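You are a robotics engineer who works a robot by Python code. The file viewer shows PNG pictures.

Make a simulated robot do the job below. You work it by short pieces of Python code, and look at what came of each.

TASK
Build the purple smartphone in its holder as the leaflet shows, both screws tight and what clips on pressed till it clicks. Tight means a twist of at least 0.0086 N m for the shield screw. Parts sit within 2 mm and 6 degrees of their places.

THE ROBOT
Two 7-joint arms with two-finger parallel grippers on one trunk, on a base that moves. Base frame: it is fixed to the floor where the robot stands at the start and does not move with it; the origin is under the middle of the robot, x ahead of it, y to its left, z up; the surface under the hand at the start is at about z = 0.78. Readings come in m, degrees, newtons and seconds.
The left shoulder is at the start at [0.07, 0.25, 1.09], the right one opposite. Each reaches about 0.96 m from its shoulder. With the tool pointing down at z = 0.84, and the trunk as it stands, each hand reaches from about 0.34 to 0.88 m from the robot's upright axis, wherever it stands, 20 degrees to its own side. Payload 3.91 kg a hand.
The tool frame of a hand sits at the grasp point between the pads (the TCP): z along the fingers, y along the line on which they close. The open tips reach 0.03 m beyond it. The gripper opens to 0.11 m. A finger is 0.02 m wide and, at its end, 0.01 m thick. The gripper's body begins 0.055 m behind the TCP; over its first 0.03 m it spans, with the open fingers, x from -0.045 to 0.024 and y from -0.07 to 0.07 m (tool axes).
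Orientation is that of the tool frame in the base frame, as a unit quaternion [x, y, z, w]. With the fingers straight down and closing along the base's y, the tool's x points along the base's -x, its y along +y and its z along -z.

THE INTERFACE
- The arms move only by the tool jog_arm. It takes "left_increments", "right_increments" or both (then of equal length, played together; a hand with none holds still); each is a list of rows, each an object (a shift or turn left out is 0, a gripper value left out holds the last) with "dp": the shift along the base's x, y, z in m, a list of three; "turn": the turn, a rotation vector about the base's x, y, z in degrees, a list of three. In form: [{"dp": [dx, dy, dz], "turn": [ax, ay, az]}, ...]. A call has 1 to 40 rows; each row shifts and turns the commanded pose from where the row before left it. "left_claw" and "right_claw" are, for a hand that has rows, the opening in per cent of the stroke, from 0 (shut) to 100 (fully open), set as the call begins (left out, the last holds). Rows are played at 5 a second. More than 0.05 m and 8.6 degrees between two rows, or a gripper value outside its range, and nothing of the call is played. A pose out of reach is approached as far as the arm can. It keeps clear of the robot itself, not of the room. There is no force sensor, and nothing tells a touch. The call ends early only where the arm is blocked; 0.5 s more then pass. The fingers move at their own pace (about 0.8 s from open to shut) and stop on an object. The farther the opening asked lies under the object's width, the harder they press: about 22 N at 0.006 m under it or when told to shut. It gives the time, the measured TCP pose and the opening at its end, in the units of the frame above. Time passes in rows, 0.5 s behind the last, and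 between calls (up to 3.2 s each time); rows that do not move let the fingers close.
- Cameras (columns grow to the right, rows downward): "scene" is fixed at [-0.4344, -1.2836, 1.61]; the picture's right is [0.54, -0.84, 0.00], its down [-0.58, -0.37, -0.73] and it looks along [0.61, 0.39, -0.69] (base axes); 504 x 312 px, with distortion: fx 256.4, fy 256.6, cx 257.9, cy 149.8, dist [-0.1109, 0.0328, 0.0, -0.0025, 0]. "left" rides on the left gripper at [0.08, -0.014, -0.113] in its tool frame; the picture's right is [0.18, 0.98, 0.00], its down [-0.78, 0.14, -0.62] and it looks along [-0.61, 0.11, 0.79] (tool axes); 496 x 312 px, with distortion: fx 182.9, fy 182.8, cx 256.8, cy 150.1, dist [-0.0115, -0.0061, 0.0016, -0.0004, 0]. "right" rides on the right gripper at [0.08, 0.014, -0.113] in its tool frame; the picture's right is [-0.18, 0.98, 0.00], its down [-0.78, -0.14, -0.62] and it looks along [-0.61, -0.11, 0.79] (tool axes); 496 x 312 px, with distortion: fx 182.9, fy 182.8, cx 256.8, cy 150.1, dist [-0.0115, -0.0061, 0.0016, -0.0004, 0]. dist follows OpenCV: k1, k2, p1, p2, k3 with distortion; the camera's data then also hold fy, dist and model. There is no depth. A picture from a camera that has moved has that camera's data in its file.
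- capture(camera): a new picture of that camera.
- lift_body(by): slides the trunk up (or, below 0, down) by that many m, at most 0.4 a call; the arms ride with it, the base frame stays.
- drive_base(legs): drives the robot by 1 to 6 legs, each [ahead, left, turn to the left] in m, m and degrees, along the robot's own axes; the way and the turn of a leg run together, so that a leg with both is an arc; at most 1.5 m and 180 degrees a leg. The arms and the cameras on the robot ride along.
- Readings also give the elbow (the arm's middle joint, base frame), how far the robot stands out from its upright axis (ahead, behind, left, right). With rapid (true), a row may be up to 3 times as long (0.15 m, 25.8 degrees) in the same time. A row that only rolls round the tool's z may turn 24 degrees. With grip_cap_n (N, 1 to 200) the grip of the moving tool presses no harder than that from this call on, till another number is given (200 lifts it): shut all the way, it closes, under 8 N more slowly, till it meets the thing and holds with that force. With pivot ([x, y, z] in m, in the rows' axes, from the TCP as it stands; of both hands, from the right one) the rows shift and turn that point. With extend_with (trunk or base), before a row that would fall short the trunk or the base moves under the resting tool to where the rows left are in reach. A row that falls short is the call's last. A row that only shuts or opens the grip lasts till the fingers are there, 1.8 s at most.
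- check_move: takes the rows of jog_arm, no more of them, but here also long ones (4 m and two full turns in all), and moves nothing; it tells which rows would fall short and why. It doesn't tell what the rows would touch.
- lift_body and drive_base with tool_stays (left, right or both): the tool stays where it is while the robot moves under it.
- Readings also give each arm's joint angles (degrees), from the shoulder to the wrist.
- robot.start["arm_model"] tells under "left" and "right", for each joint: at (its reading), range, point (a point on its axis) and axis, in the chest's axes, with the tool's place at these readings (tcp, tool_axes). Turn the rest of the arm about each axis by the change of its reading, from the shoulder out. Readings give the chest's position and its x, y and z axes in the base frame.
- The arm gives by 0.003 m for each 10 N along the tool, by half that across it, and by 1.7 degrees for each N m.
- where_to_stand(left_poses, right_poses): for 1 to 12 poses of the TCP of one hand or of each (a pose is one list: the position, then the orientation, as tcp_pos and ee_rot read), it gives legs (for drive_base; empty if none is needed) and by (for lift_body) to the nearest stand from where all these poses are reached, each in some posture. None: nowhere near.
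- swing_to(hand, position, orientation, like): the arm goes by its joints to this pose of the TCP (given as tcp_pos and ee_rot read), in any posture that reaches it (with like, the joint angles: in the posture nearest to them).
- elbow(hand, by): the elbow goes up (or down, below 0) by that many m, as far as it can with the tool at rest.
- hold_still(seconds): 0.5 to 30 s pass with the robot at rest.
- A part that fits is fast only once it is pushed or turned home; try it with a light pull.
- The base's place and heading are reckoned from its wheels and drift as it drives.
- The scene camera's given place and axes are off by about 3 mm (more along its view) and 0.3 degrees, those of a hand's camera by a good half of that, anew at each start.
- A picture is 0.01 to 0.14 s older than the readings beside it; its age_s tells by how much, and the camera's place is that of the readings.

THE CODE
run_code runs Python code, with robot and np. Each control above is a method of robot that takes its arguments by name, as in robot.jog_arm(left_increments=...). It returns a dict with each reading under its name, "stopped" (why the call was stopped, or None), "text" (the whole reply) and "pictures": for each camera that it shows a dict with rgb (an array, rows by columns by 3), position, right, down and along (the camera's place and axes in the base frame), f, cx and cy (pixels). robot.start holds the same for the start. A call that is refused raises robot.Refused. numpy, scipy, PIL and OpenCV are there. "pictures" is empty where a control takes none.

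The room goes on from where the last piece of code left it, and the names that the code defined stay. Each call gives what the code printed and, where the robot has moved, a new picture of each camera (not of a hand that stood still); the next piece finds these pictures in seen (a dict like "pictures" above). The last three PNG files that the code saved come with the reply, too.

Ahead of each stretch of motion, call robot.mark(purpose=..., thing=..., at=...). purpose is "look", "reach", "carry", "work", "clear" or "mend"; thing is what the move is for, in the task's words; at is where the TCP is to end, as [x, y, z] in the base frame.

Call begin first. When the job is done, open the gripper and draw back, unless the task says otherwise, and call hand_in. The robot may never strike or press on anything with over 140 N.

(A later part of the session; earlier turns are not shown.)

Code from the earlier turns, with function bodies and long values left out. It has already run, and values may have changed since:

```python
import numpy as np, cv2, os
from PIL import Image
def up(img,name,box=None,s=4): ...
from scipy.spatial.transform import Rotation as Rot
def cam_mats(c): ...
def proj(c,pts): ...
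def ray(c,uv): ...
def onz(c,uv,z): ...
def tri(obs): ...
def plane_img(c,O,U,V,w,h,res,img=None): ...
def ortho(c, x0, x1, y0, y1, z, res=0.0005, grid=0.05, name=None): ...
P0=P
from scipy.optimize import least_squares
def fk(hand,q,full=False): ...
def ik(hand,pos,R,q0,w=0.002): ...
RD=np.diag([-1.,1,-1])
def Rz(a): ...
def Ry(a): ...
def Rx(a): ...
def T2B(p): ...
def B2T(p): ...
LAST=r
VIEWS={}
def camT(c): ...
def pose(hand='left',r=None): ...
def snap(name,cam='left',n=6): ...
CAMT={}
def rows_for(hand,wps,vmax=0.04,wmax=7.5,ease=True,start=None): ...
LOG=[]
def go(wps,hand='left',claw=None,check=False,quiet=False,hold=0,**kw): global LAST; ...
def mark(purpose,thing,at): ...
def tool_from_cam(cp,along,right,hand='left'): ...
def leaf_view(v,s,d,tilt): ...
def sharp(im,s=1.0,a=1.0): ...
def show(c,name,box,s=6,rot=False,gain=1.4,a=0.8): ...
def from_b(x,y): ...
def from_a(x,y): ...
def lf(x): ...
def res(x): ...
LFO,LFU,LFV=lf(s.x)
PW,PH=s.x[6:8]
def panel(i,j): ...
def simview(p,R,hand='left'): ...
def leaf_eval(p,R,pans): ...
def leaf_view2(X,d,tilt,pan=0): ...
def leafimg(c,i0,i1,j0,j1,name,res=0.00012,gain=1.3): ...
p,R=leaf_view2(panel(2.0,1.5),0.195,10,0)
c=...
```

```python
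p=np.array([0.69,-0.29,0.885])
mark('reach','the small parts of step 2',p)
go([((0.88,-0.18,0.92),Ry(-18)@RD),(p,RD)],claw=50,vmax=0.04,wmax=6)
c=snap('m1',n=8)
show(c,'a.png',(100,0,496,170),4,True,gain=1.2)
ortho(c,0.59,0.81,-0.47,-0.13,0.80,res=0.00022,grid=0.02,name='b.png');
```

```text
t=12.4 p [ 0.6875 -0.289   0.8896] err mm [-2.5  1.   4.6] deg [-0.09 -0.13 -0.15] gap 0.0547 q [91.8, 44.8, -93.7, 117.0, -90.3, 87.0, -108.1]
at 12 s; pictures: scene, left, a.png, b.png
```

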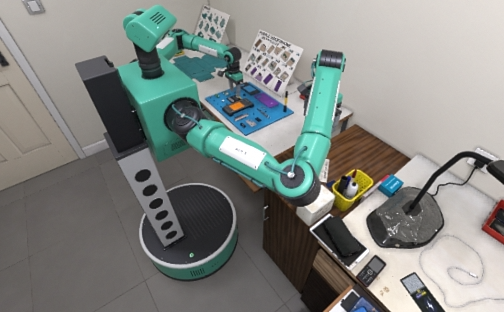

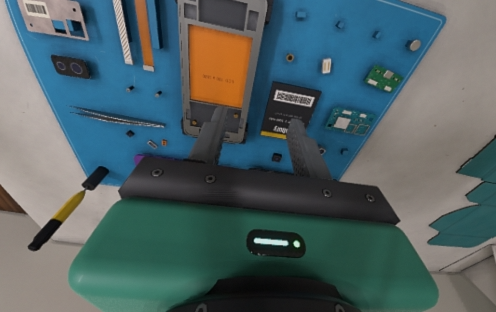

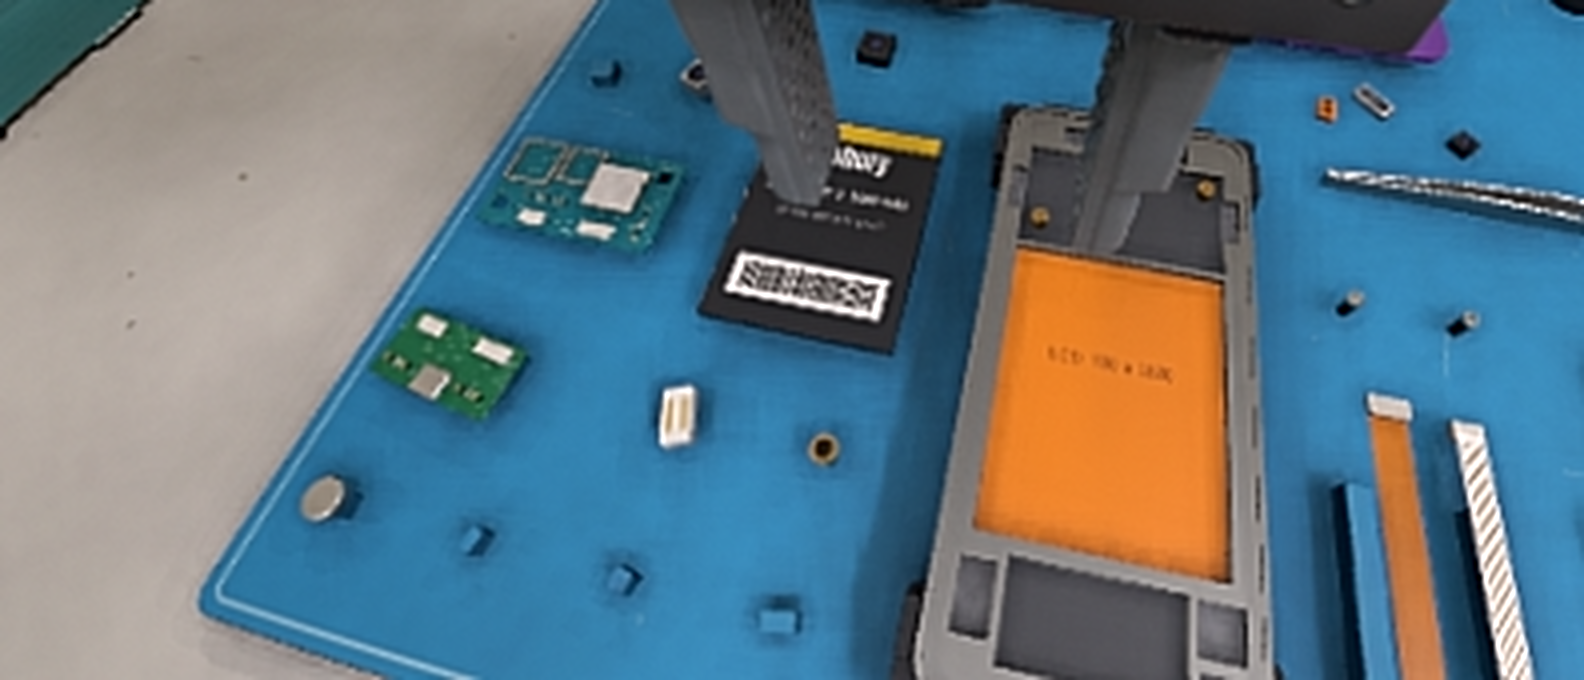

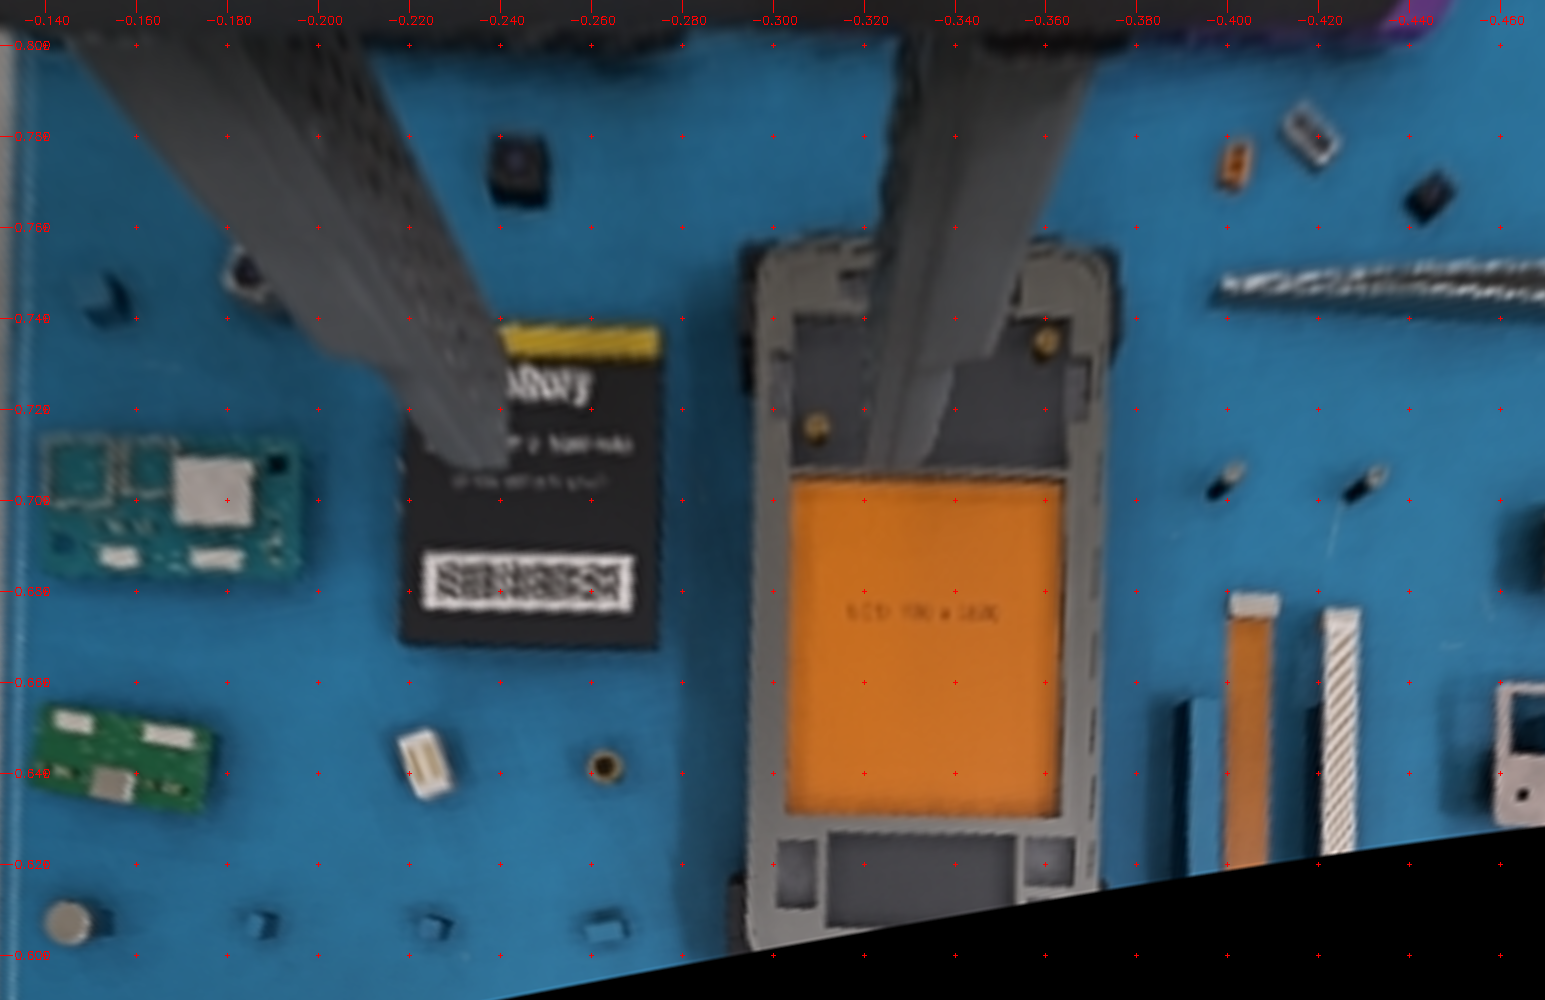

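```python
def o2w(px,py,x1,y1,res,z): return np.array([x1-py*res,y1-px*res,z])
L0=VIEWS['L0']; m1=VIEWS['m1']
pairs={'prox':((833,422),(1236,163)),'ear':((875,407),(1310,135)),'fcam':((944,441),(1430,197)),'boss1':((563,588),(817,427)),'boss2':((688,540),(1046,342)),
'vib':((163,855),(68,922)),'jack':((362,765),(425,763)),'mic':((465,768),(604,766)),'camL':((422,424),(517,163)),'chip':((242,612),(213,491)),'lcd':((628,685),(923,612)),'orTL':((555,610),(792,480)),'orBR':((701,799),(1060,816)),'flexO':((843,675),(1254,604)),'flexW':((878,686),(1341,619)),'barcode':((418,665),(528,581)),'subusb':((186,776),(112,785)),'tweez':((815,495),(1220,286))}
for k,(a,b) in pairs.items():
    X,e=tri([(L0,proj(L0,o2w(*a,0.95,-0.08,0.0004,0.795))),(m1,proj(m1,o2w(*b,0.81,-0.13,0.00022,0.80)))])
    print(k,X.round(4),e[1])
K,d,Rc,pc=cam_mats(m1); print(pc-RD@np.array([0.08,-0.014,-0.113]))
```

```text
prox [ 0.786  -0.4097  0.7845] [-0.16 -0.43]
ear [ 0.7921 -0.4269  0.785 ] [-0.19 -0.51]
fcam [ 0.778  -0.4553  0.7848] [-0.12 -0.32]
boss1 [ 0.7131 -0.3098  0.8043] [-0.15 -0.55]
boss2 [ 0.7316 -0.359   0.8043] [-0.1  -0.32]
vib [ 0.6077 -0.1183  0.7654] [-0.55  0.65]
jack [ 0.6448 -0.2176  0.785 ] [-0.02  0.15]
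mic [ 0.6437 -0.2601  0.7858] [ 0.01 -0.08]
camL [ 0.7858 -0.2402  0.7841] [-0.42 -0.74]
chip [ 0.7075 -0.1694  0.7869] [-0.25 -0.41]
lcd [ 0.6755 -0.3332  0.7992] [-0.02 -0.15]
orTL [ 0.705  -0.3042  0.7989] [0.02 0.08]
orBR [ 0.6302 -0.3629  0.801 ] [-0.01 -0.23]
flexO [ 0.6822 -0.414   0.7843] [-0.07 -0.28]
flexW [ 0.6764 -0.4302  0.7914] [-0.05 -0.2 ]
barcode [ 0.6853 -0.2437  0.7902] [-0.07 -0.38]
subusb [ 0.6414 -0.134   0.7718] [-0.    0.11]
tweez [ 0.7544 -0.4038  0.7887] [-0.08 -0.24]
[ 0.68855411 -0.2881863   0.8895    ]
at 12 s; pictures: none, as the robot has not moved
```

```python
p=np.array([0.785,-0.385,0.858])
mark('reach','the small parts of step 2',p)
go([(p,RD)],claw=12,vmax=0.03)
c=snap('m2',n=8)
K,d,Rc,pc=cam_mats(c); print(pc-RD@np.array([0.08,-0.014,-0.113]))
show(c,'a.png',(130,20,400,180),6,True,gain=1.4)
ortho(c,0.70,0.84,-0.49,-0.28,0.785,res=0.00014,grid=0.01,name='b.png');
```

```text
t=13.9 p [ 0.7833 -0.3856  0.8597] err mm [-1.7 -0.6  1.7] deg [ 0.    0.   -0.15] gap 0.013 q [89.1, 26.1, -94.5, 93.6, -91.3, 85.0, -112.7]
[ 0.78512545 -0.38627227  0.8605    ]
at 14 s; pictures: scene, left, a.png, b.png
```

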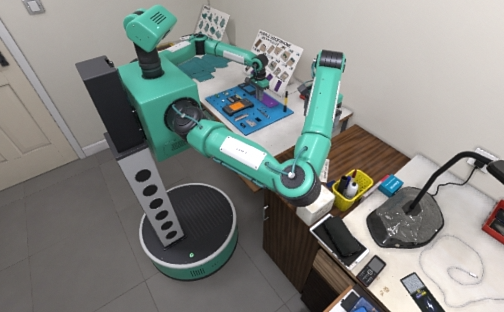

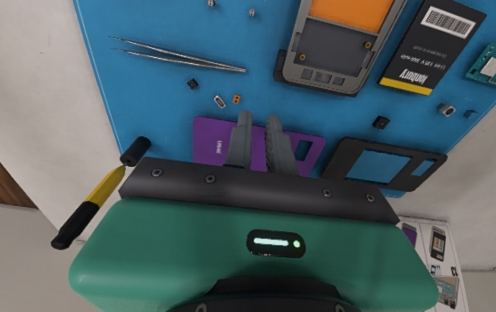

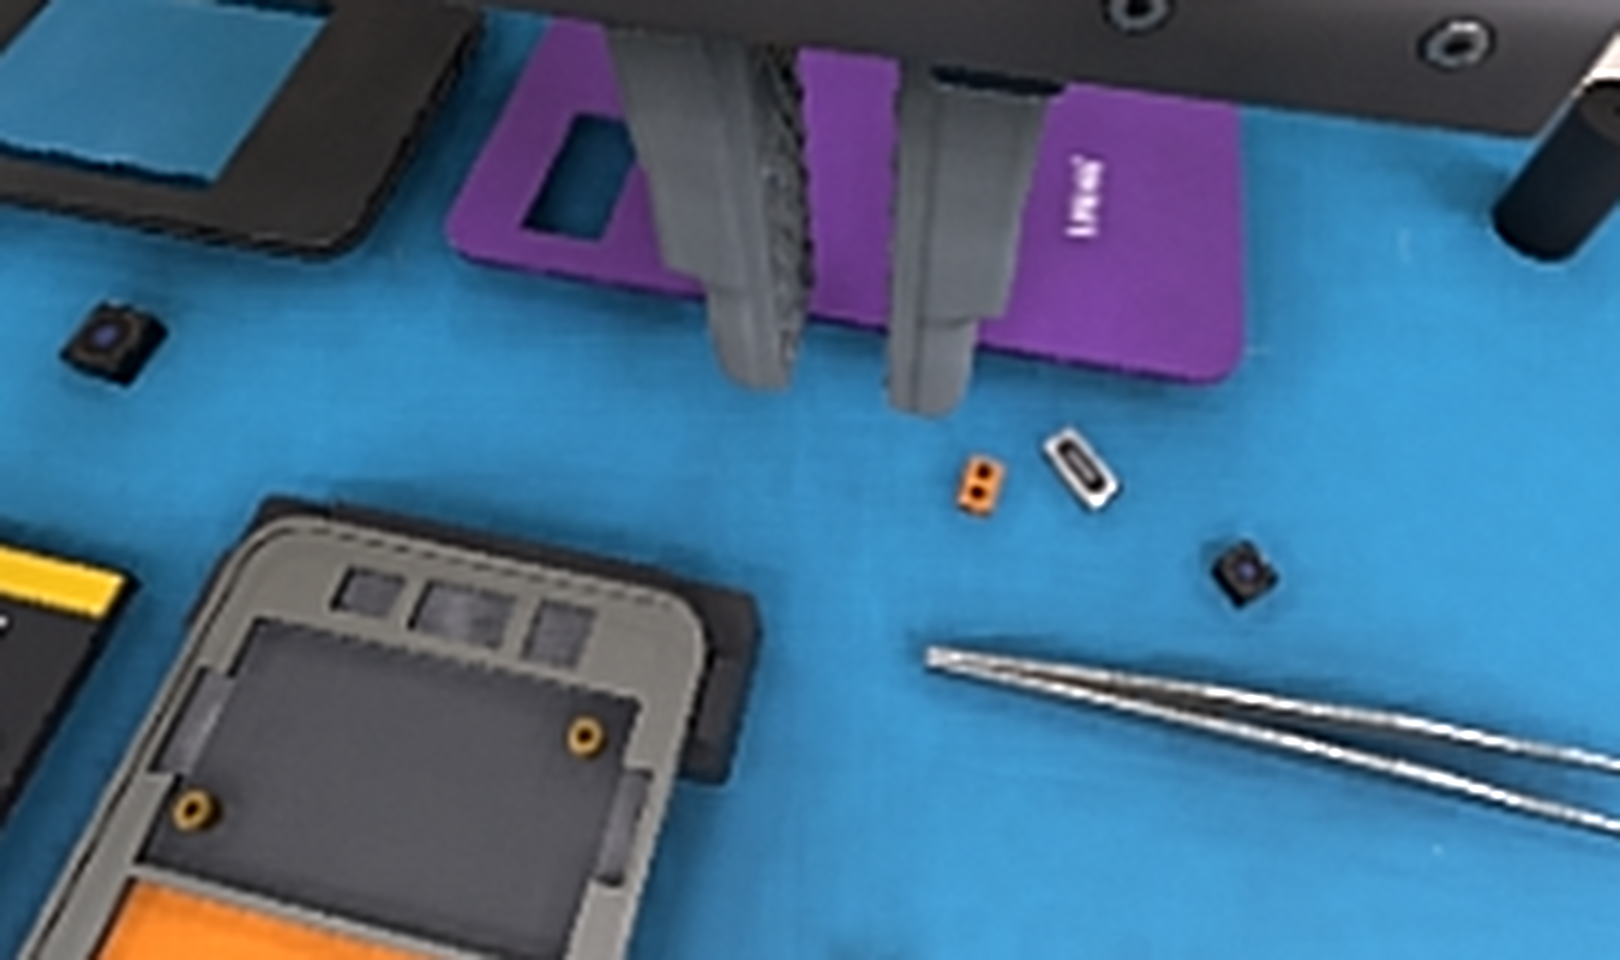

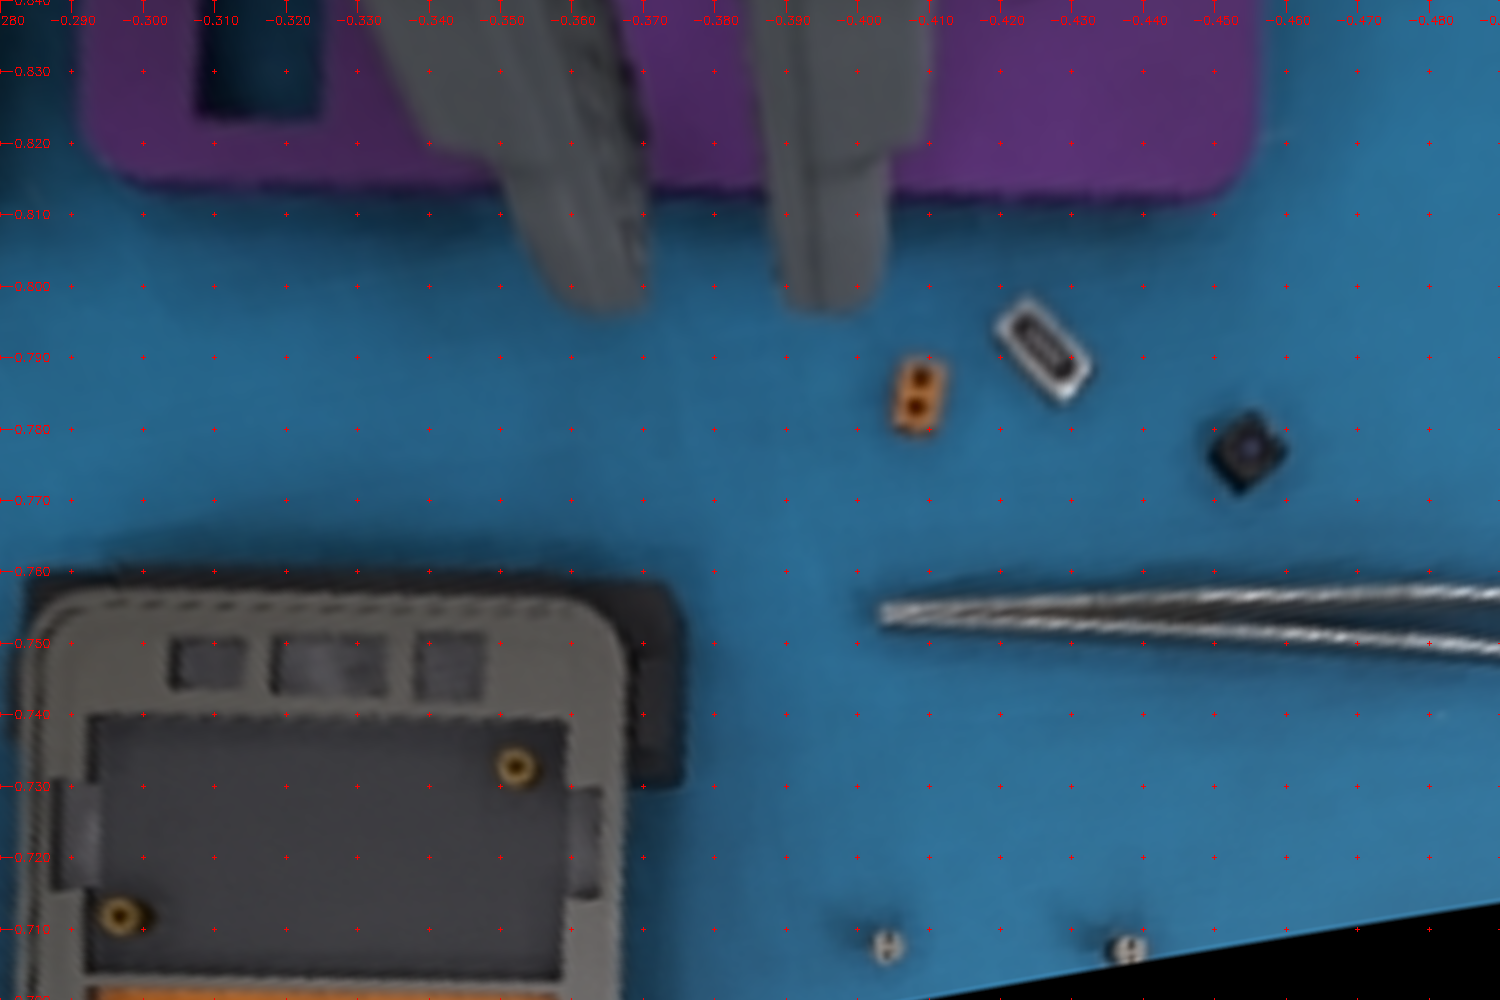

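```python
def toolcam(c,hand='left'):
    t=dict(c); pc,Rc=HE[hand]; t.update(position=pc,right=Rc[:,0],down=Rc[:,1],along=Rc[:,2]); return t
def meanR(Rs): return Rot.from_matrix(np.array(Rs)).mean().as_matrix()
Rs=[VIEWS[n]['Rt'].T@cam_mats(VIEWS[n])[2].T for n in ['L0','leaf1','leaf2','leaf3','m1','m2']]
print(np.array([Rot.from_matrix(R@meanR(Rs).T).as_rotvec(degrees=True) for R in Rs]).round(2)); print(meanR(Rs))
HE={'left':(np.array([0.08,-0.014,-0.113]),meanR(Rs)),'right':(np.array([0.08,0.014,-0.113]),CAMT['right'][1])}
def fingerimg(c,y0,y1,x=0.01,z0=-0.01,z1=0.04,res=0.0001,gain=2.0):
    t=toolcam(c); im=plane_img(t,[x,y1,z0],[0,-1,0],[0,0,1],int((y1-y0)/res),int((z1-z0)/res),res,img=c['f32']*gain)
    im=np.clip(im,0,255).astype(np.uint8).copy()
    for y in np.arange(np.ceil(y0/.005)*.005,y1,.005):
        for z in np.arange(np.ceil(z0/.005)*.005,z1,.005): cv2.drawMarker(im,(int(round((y1-y)/res)),int(round((z-z0)/res))),(255,0,0),0,5,1)
    for s in(-1,1):
        q=int(round((y1-s*c['gap']/2)/res)); cv2.line(im,(q,0),(q,im.shape[0]),(255,255,0),1)
    q=int(round((0.03-z0)/res)); cv2.line(im,(0,q),(im.shape[1],q),(255,255,0),1)
    return im
Image.fromarray(np.vstack([fingerimg(VIEWS[n],-0.075,0.075,z0=0.0) for n in ['leaf2','m1','m2']])).save('a.png')
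show(VIEWS['leaf2'],'b.png',(130,90,380,190),6,True,gain=2.0,a=0.5)
```

```text
[[-0.01  0.04  0.14]
 [-0.06 -0.1  -0.01]
 [ 0.01  0.02 -0.02]
 [ 0.12 -0.08  0.15]
 [-0.04  0.05 -0.16]
 [-0.02  0.07 -0.09]]
[[ 1.77928493e-01 -7.75682079e-01 -6.05523546e-01]
 [ 9.84043266e-01  1.40597355e-01  1.09046935e-01]
 [ 5.49255506e-04 -6.15263924e-01  7.88321002e-01]]
at 14 s; pictures: a.png, b.png
```

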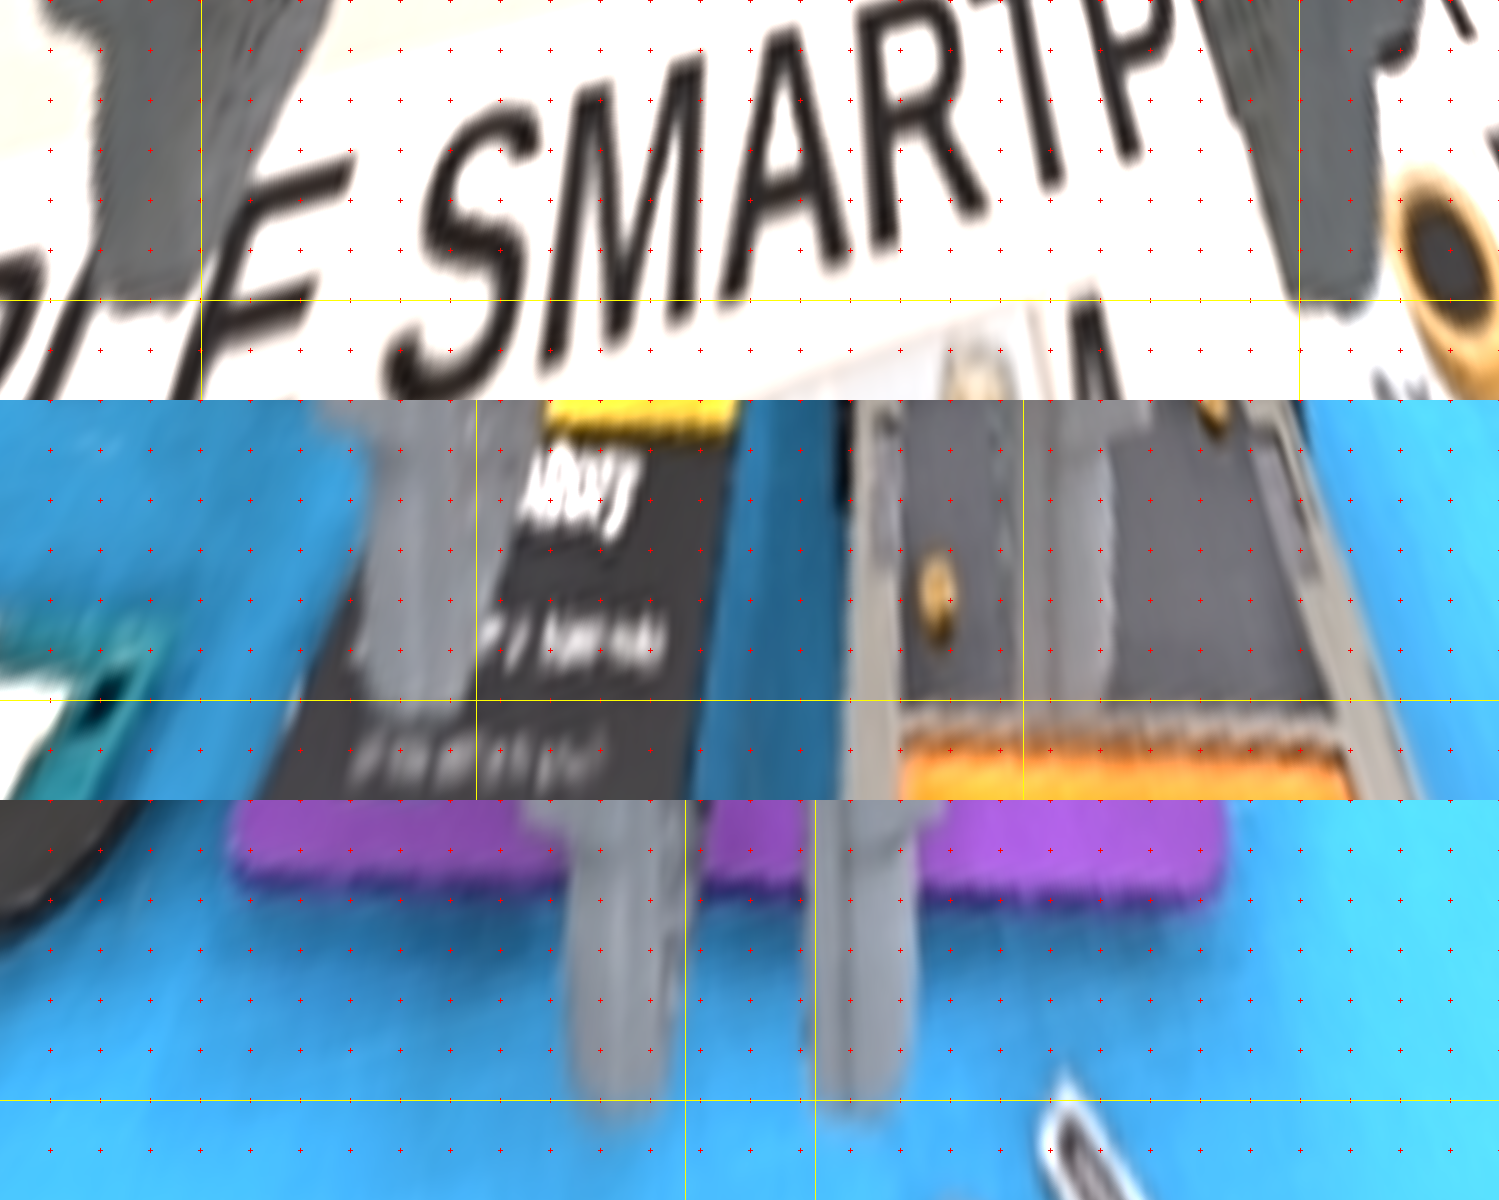

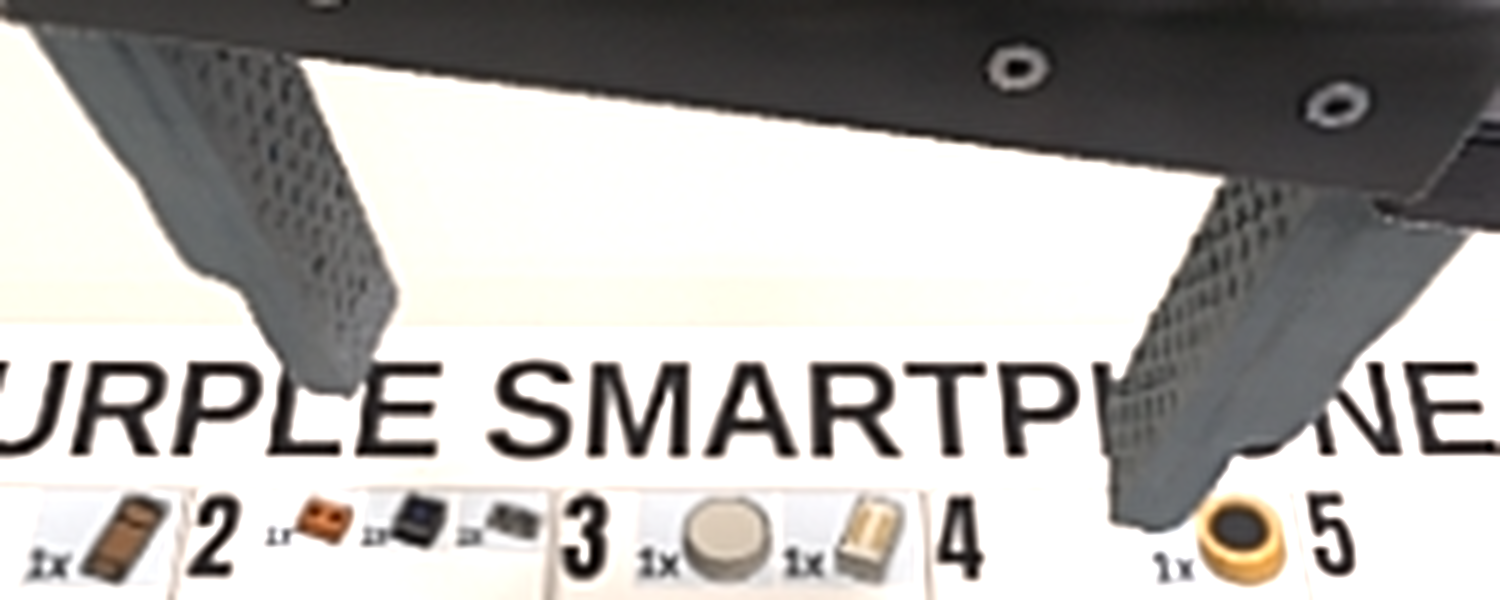

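```python
def padimg(c,s,res=0.0001,gain=1.6,dy=0.001):
    t=toolcam(c); im=plane_img(t,[0.025,s*c['gap']/2+dy,-0.02],[-1,0,0],[0,0,1],500,600,res,img=c['f32']*gain)
    im=np.clip(im,0,255).astype(np.uint8).copy()
    for x in range(0,500,50):
        for z in range(0,600,50): cv2.drawMarker(im,(x,z),(255,0,0),0,5,1)
    cv2.rectangle(im,(150,0),(350,500),(255,255,0),1)
    return im
c0=dict(VIEWS['L0']); c1=camT(P0['left']); c1['f32']=c1['rgb'].astype(np.float32); c1['gap']=0.1098
Image.fromarray(np.vstack([np.hstack([padimg(c,s) for c in (VIEWS['leaf2'],c0,c1)]) for s in (1,-1)])).save('a.png')
im=[]
for c,box in [(c1,(305,115,345,150)),(c0,(170,92,210,127)),(VIEWS['m2'],(250,105,290,140)),(VIEWS['m2'],(225,100,265,135))]:
    x0,y0,x1,y1=box; f=cv2.resize(np.clip(c['f32'][y0:y1,x0:x1]*1.6,0,255).astype(np.uint8),None,fx=16,fy=16,interpolation=cv2.INTER_CUBIC)
    for x in range(0,40,5):
        for y in range(0,35,5): cv2.drawMarker(f,(x*16+8,y*16+8),(255,0,0),0,7,1)
    im.append(f)
Image.fromarray(np.vstack([np.hstack(im[:2]),np.hstack(im[2:])])).save('b.png')
```

```text
at 14 s; pictures: a.png, b.png
```

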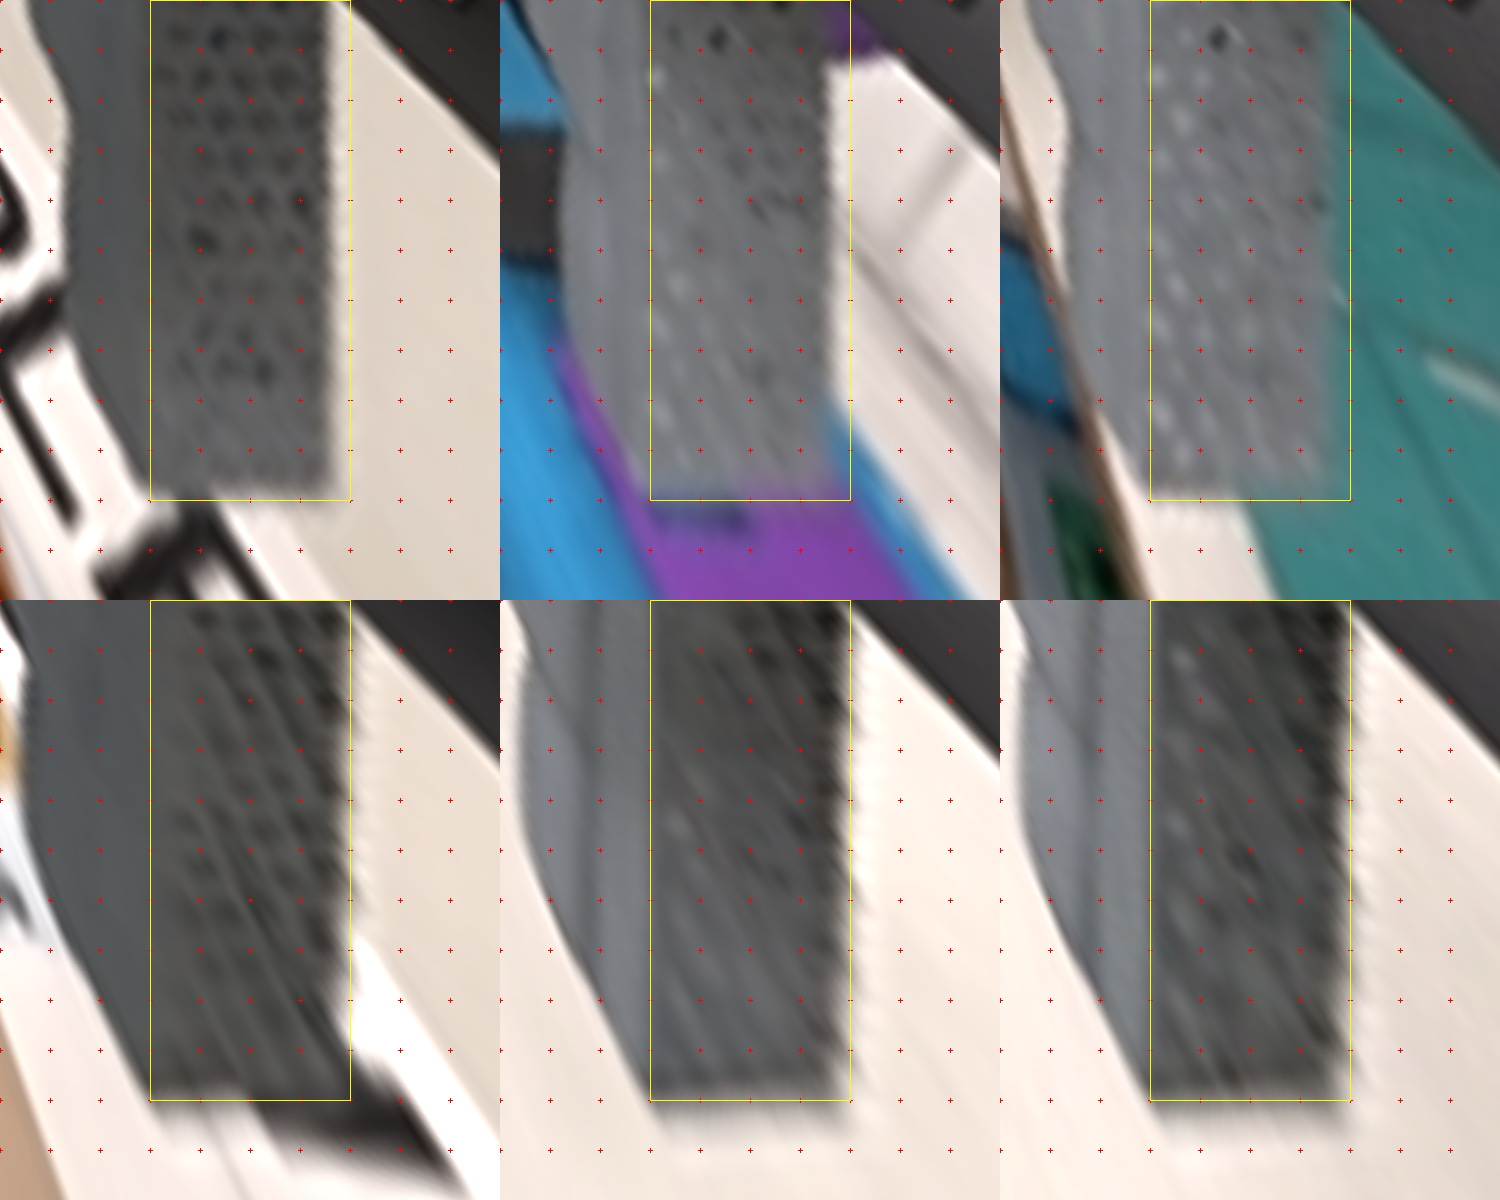

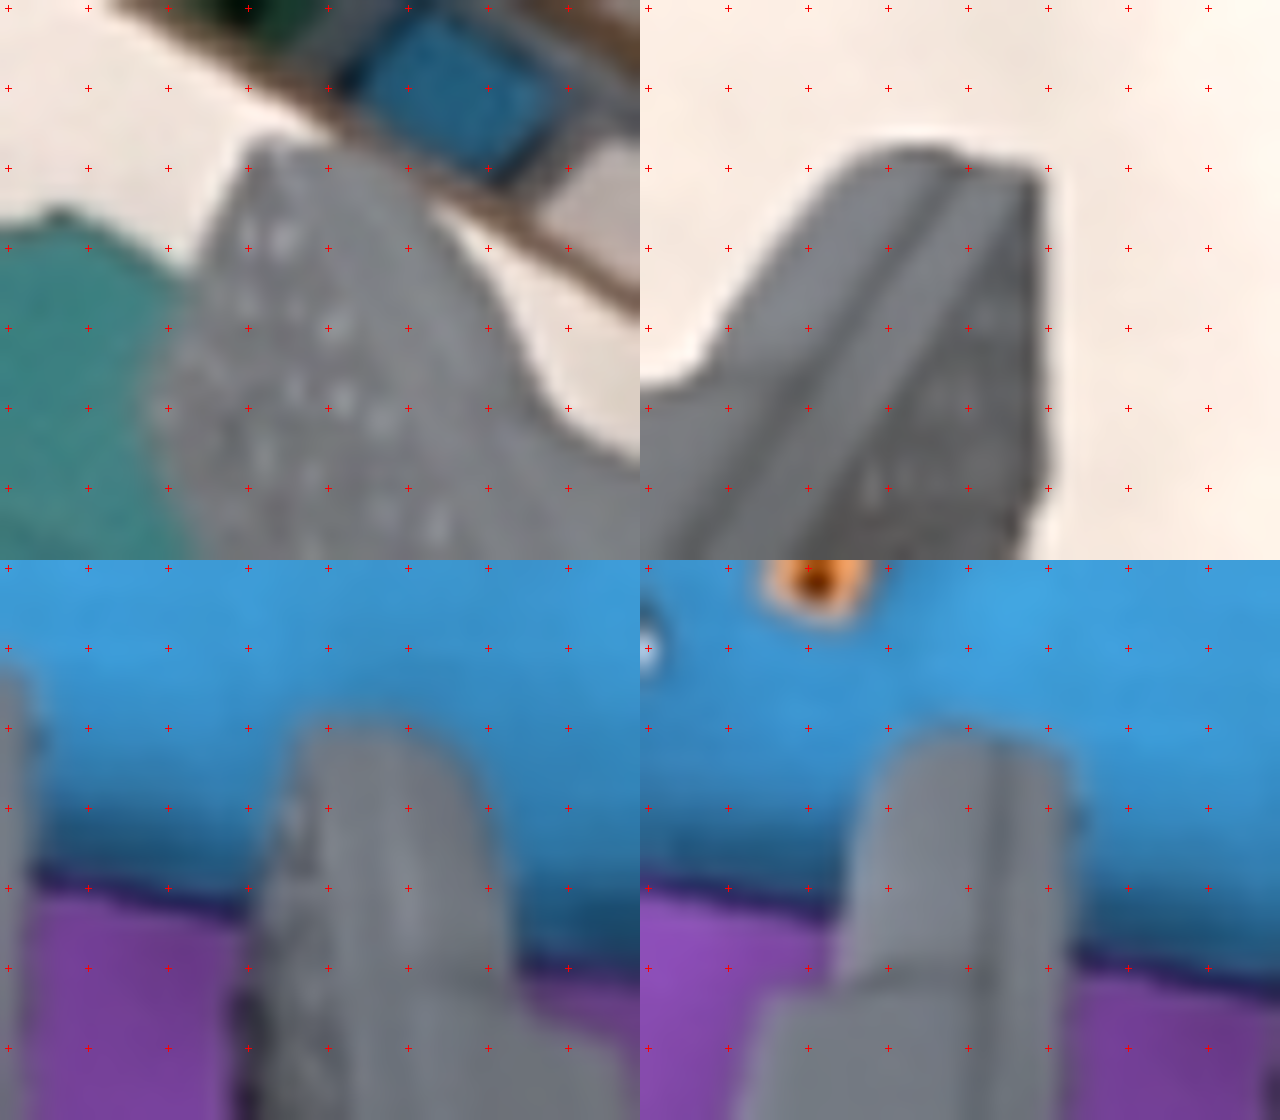

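```python
obsF=[((1,1,0.1098),(320.25,123.25)),((-1,1,0.1098),(313.25,139.5)),((1,-1,0.1098),(194.5,102.1)),((-1,-1,0.1098),(195,121.8)),((1,1,0.013),(268.1,114.2)),((1,-1,0.013),(251.4,111.4))]
RHE0=HE['left'][1].copy()
def fres(x):
    Rc=Rot.from_rotvec(x[3:6],degrees=True).as_matrix()@RHE0
    t=dict(VIEWS['L0']); t.update(position=x[:3]*1e-3,right=Rc[:,0],down=Rc[:,1],along=Rc[:,2])
    o=[(proj(t,np.array([sx*x[6]*1e-3,sy*g/2,0.03]))-uv)/0.25 for (sx,sy,g),uv in obsF]
    return np.r_[np.ravel(o),(x[:3]-[80,-14,-113])/1.5,x[3:6]/0.17]
s=least_squares(fres,np.r_[80,-14,-113,0,0,0,9.]); print(s.x.round(2),s.fun.round(1),np.sqrt(np.diag(np.linalg.inv(s.jac.T@s.jac))).round(2))
HEfit=s.x.copy()
ortho(VIEWS['m2'],0.69,0.77,-0.385,-0.285,0.805,res=0.00007,grid=0.005,name='a.png');
```

```text
[ 7.8740e+01 -1.4950e+01 -1.1277e+02  4.0000e-02 -3.0000e-02  6.0000e-02
  9.1800e+00] [ 0.9 -1.  -0.9  0.8 -0.4  0.5 -0.1 -1.  -3.4 -0.3  3.7  1.1 -0.8 -0.6
  0.2  0.2 -0.2  0.4] [0.44 0.46 0.37 0.14 0.16 0.11 0.11]
at 14 s; pictures: a.png
```

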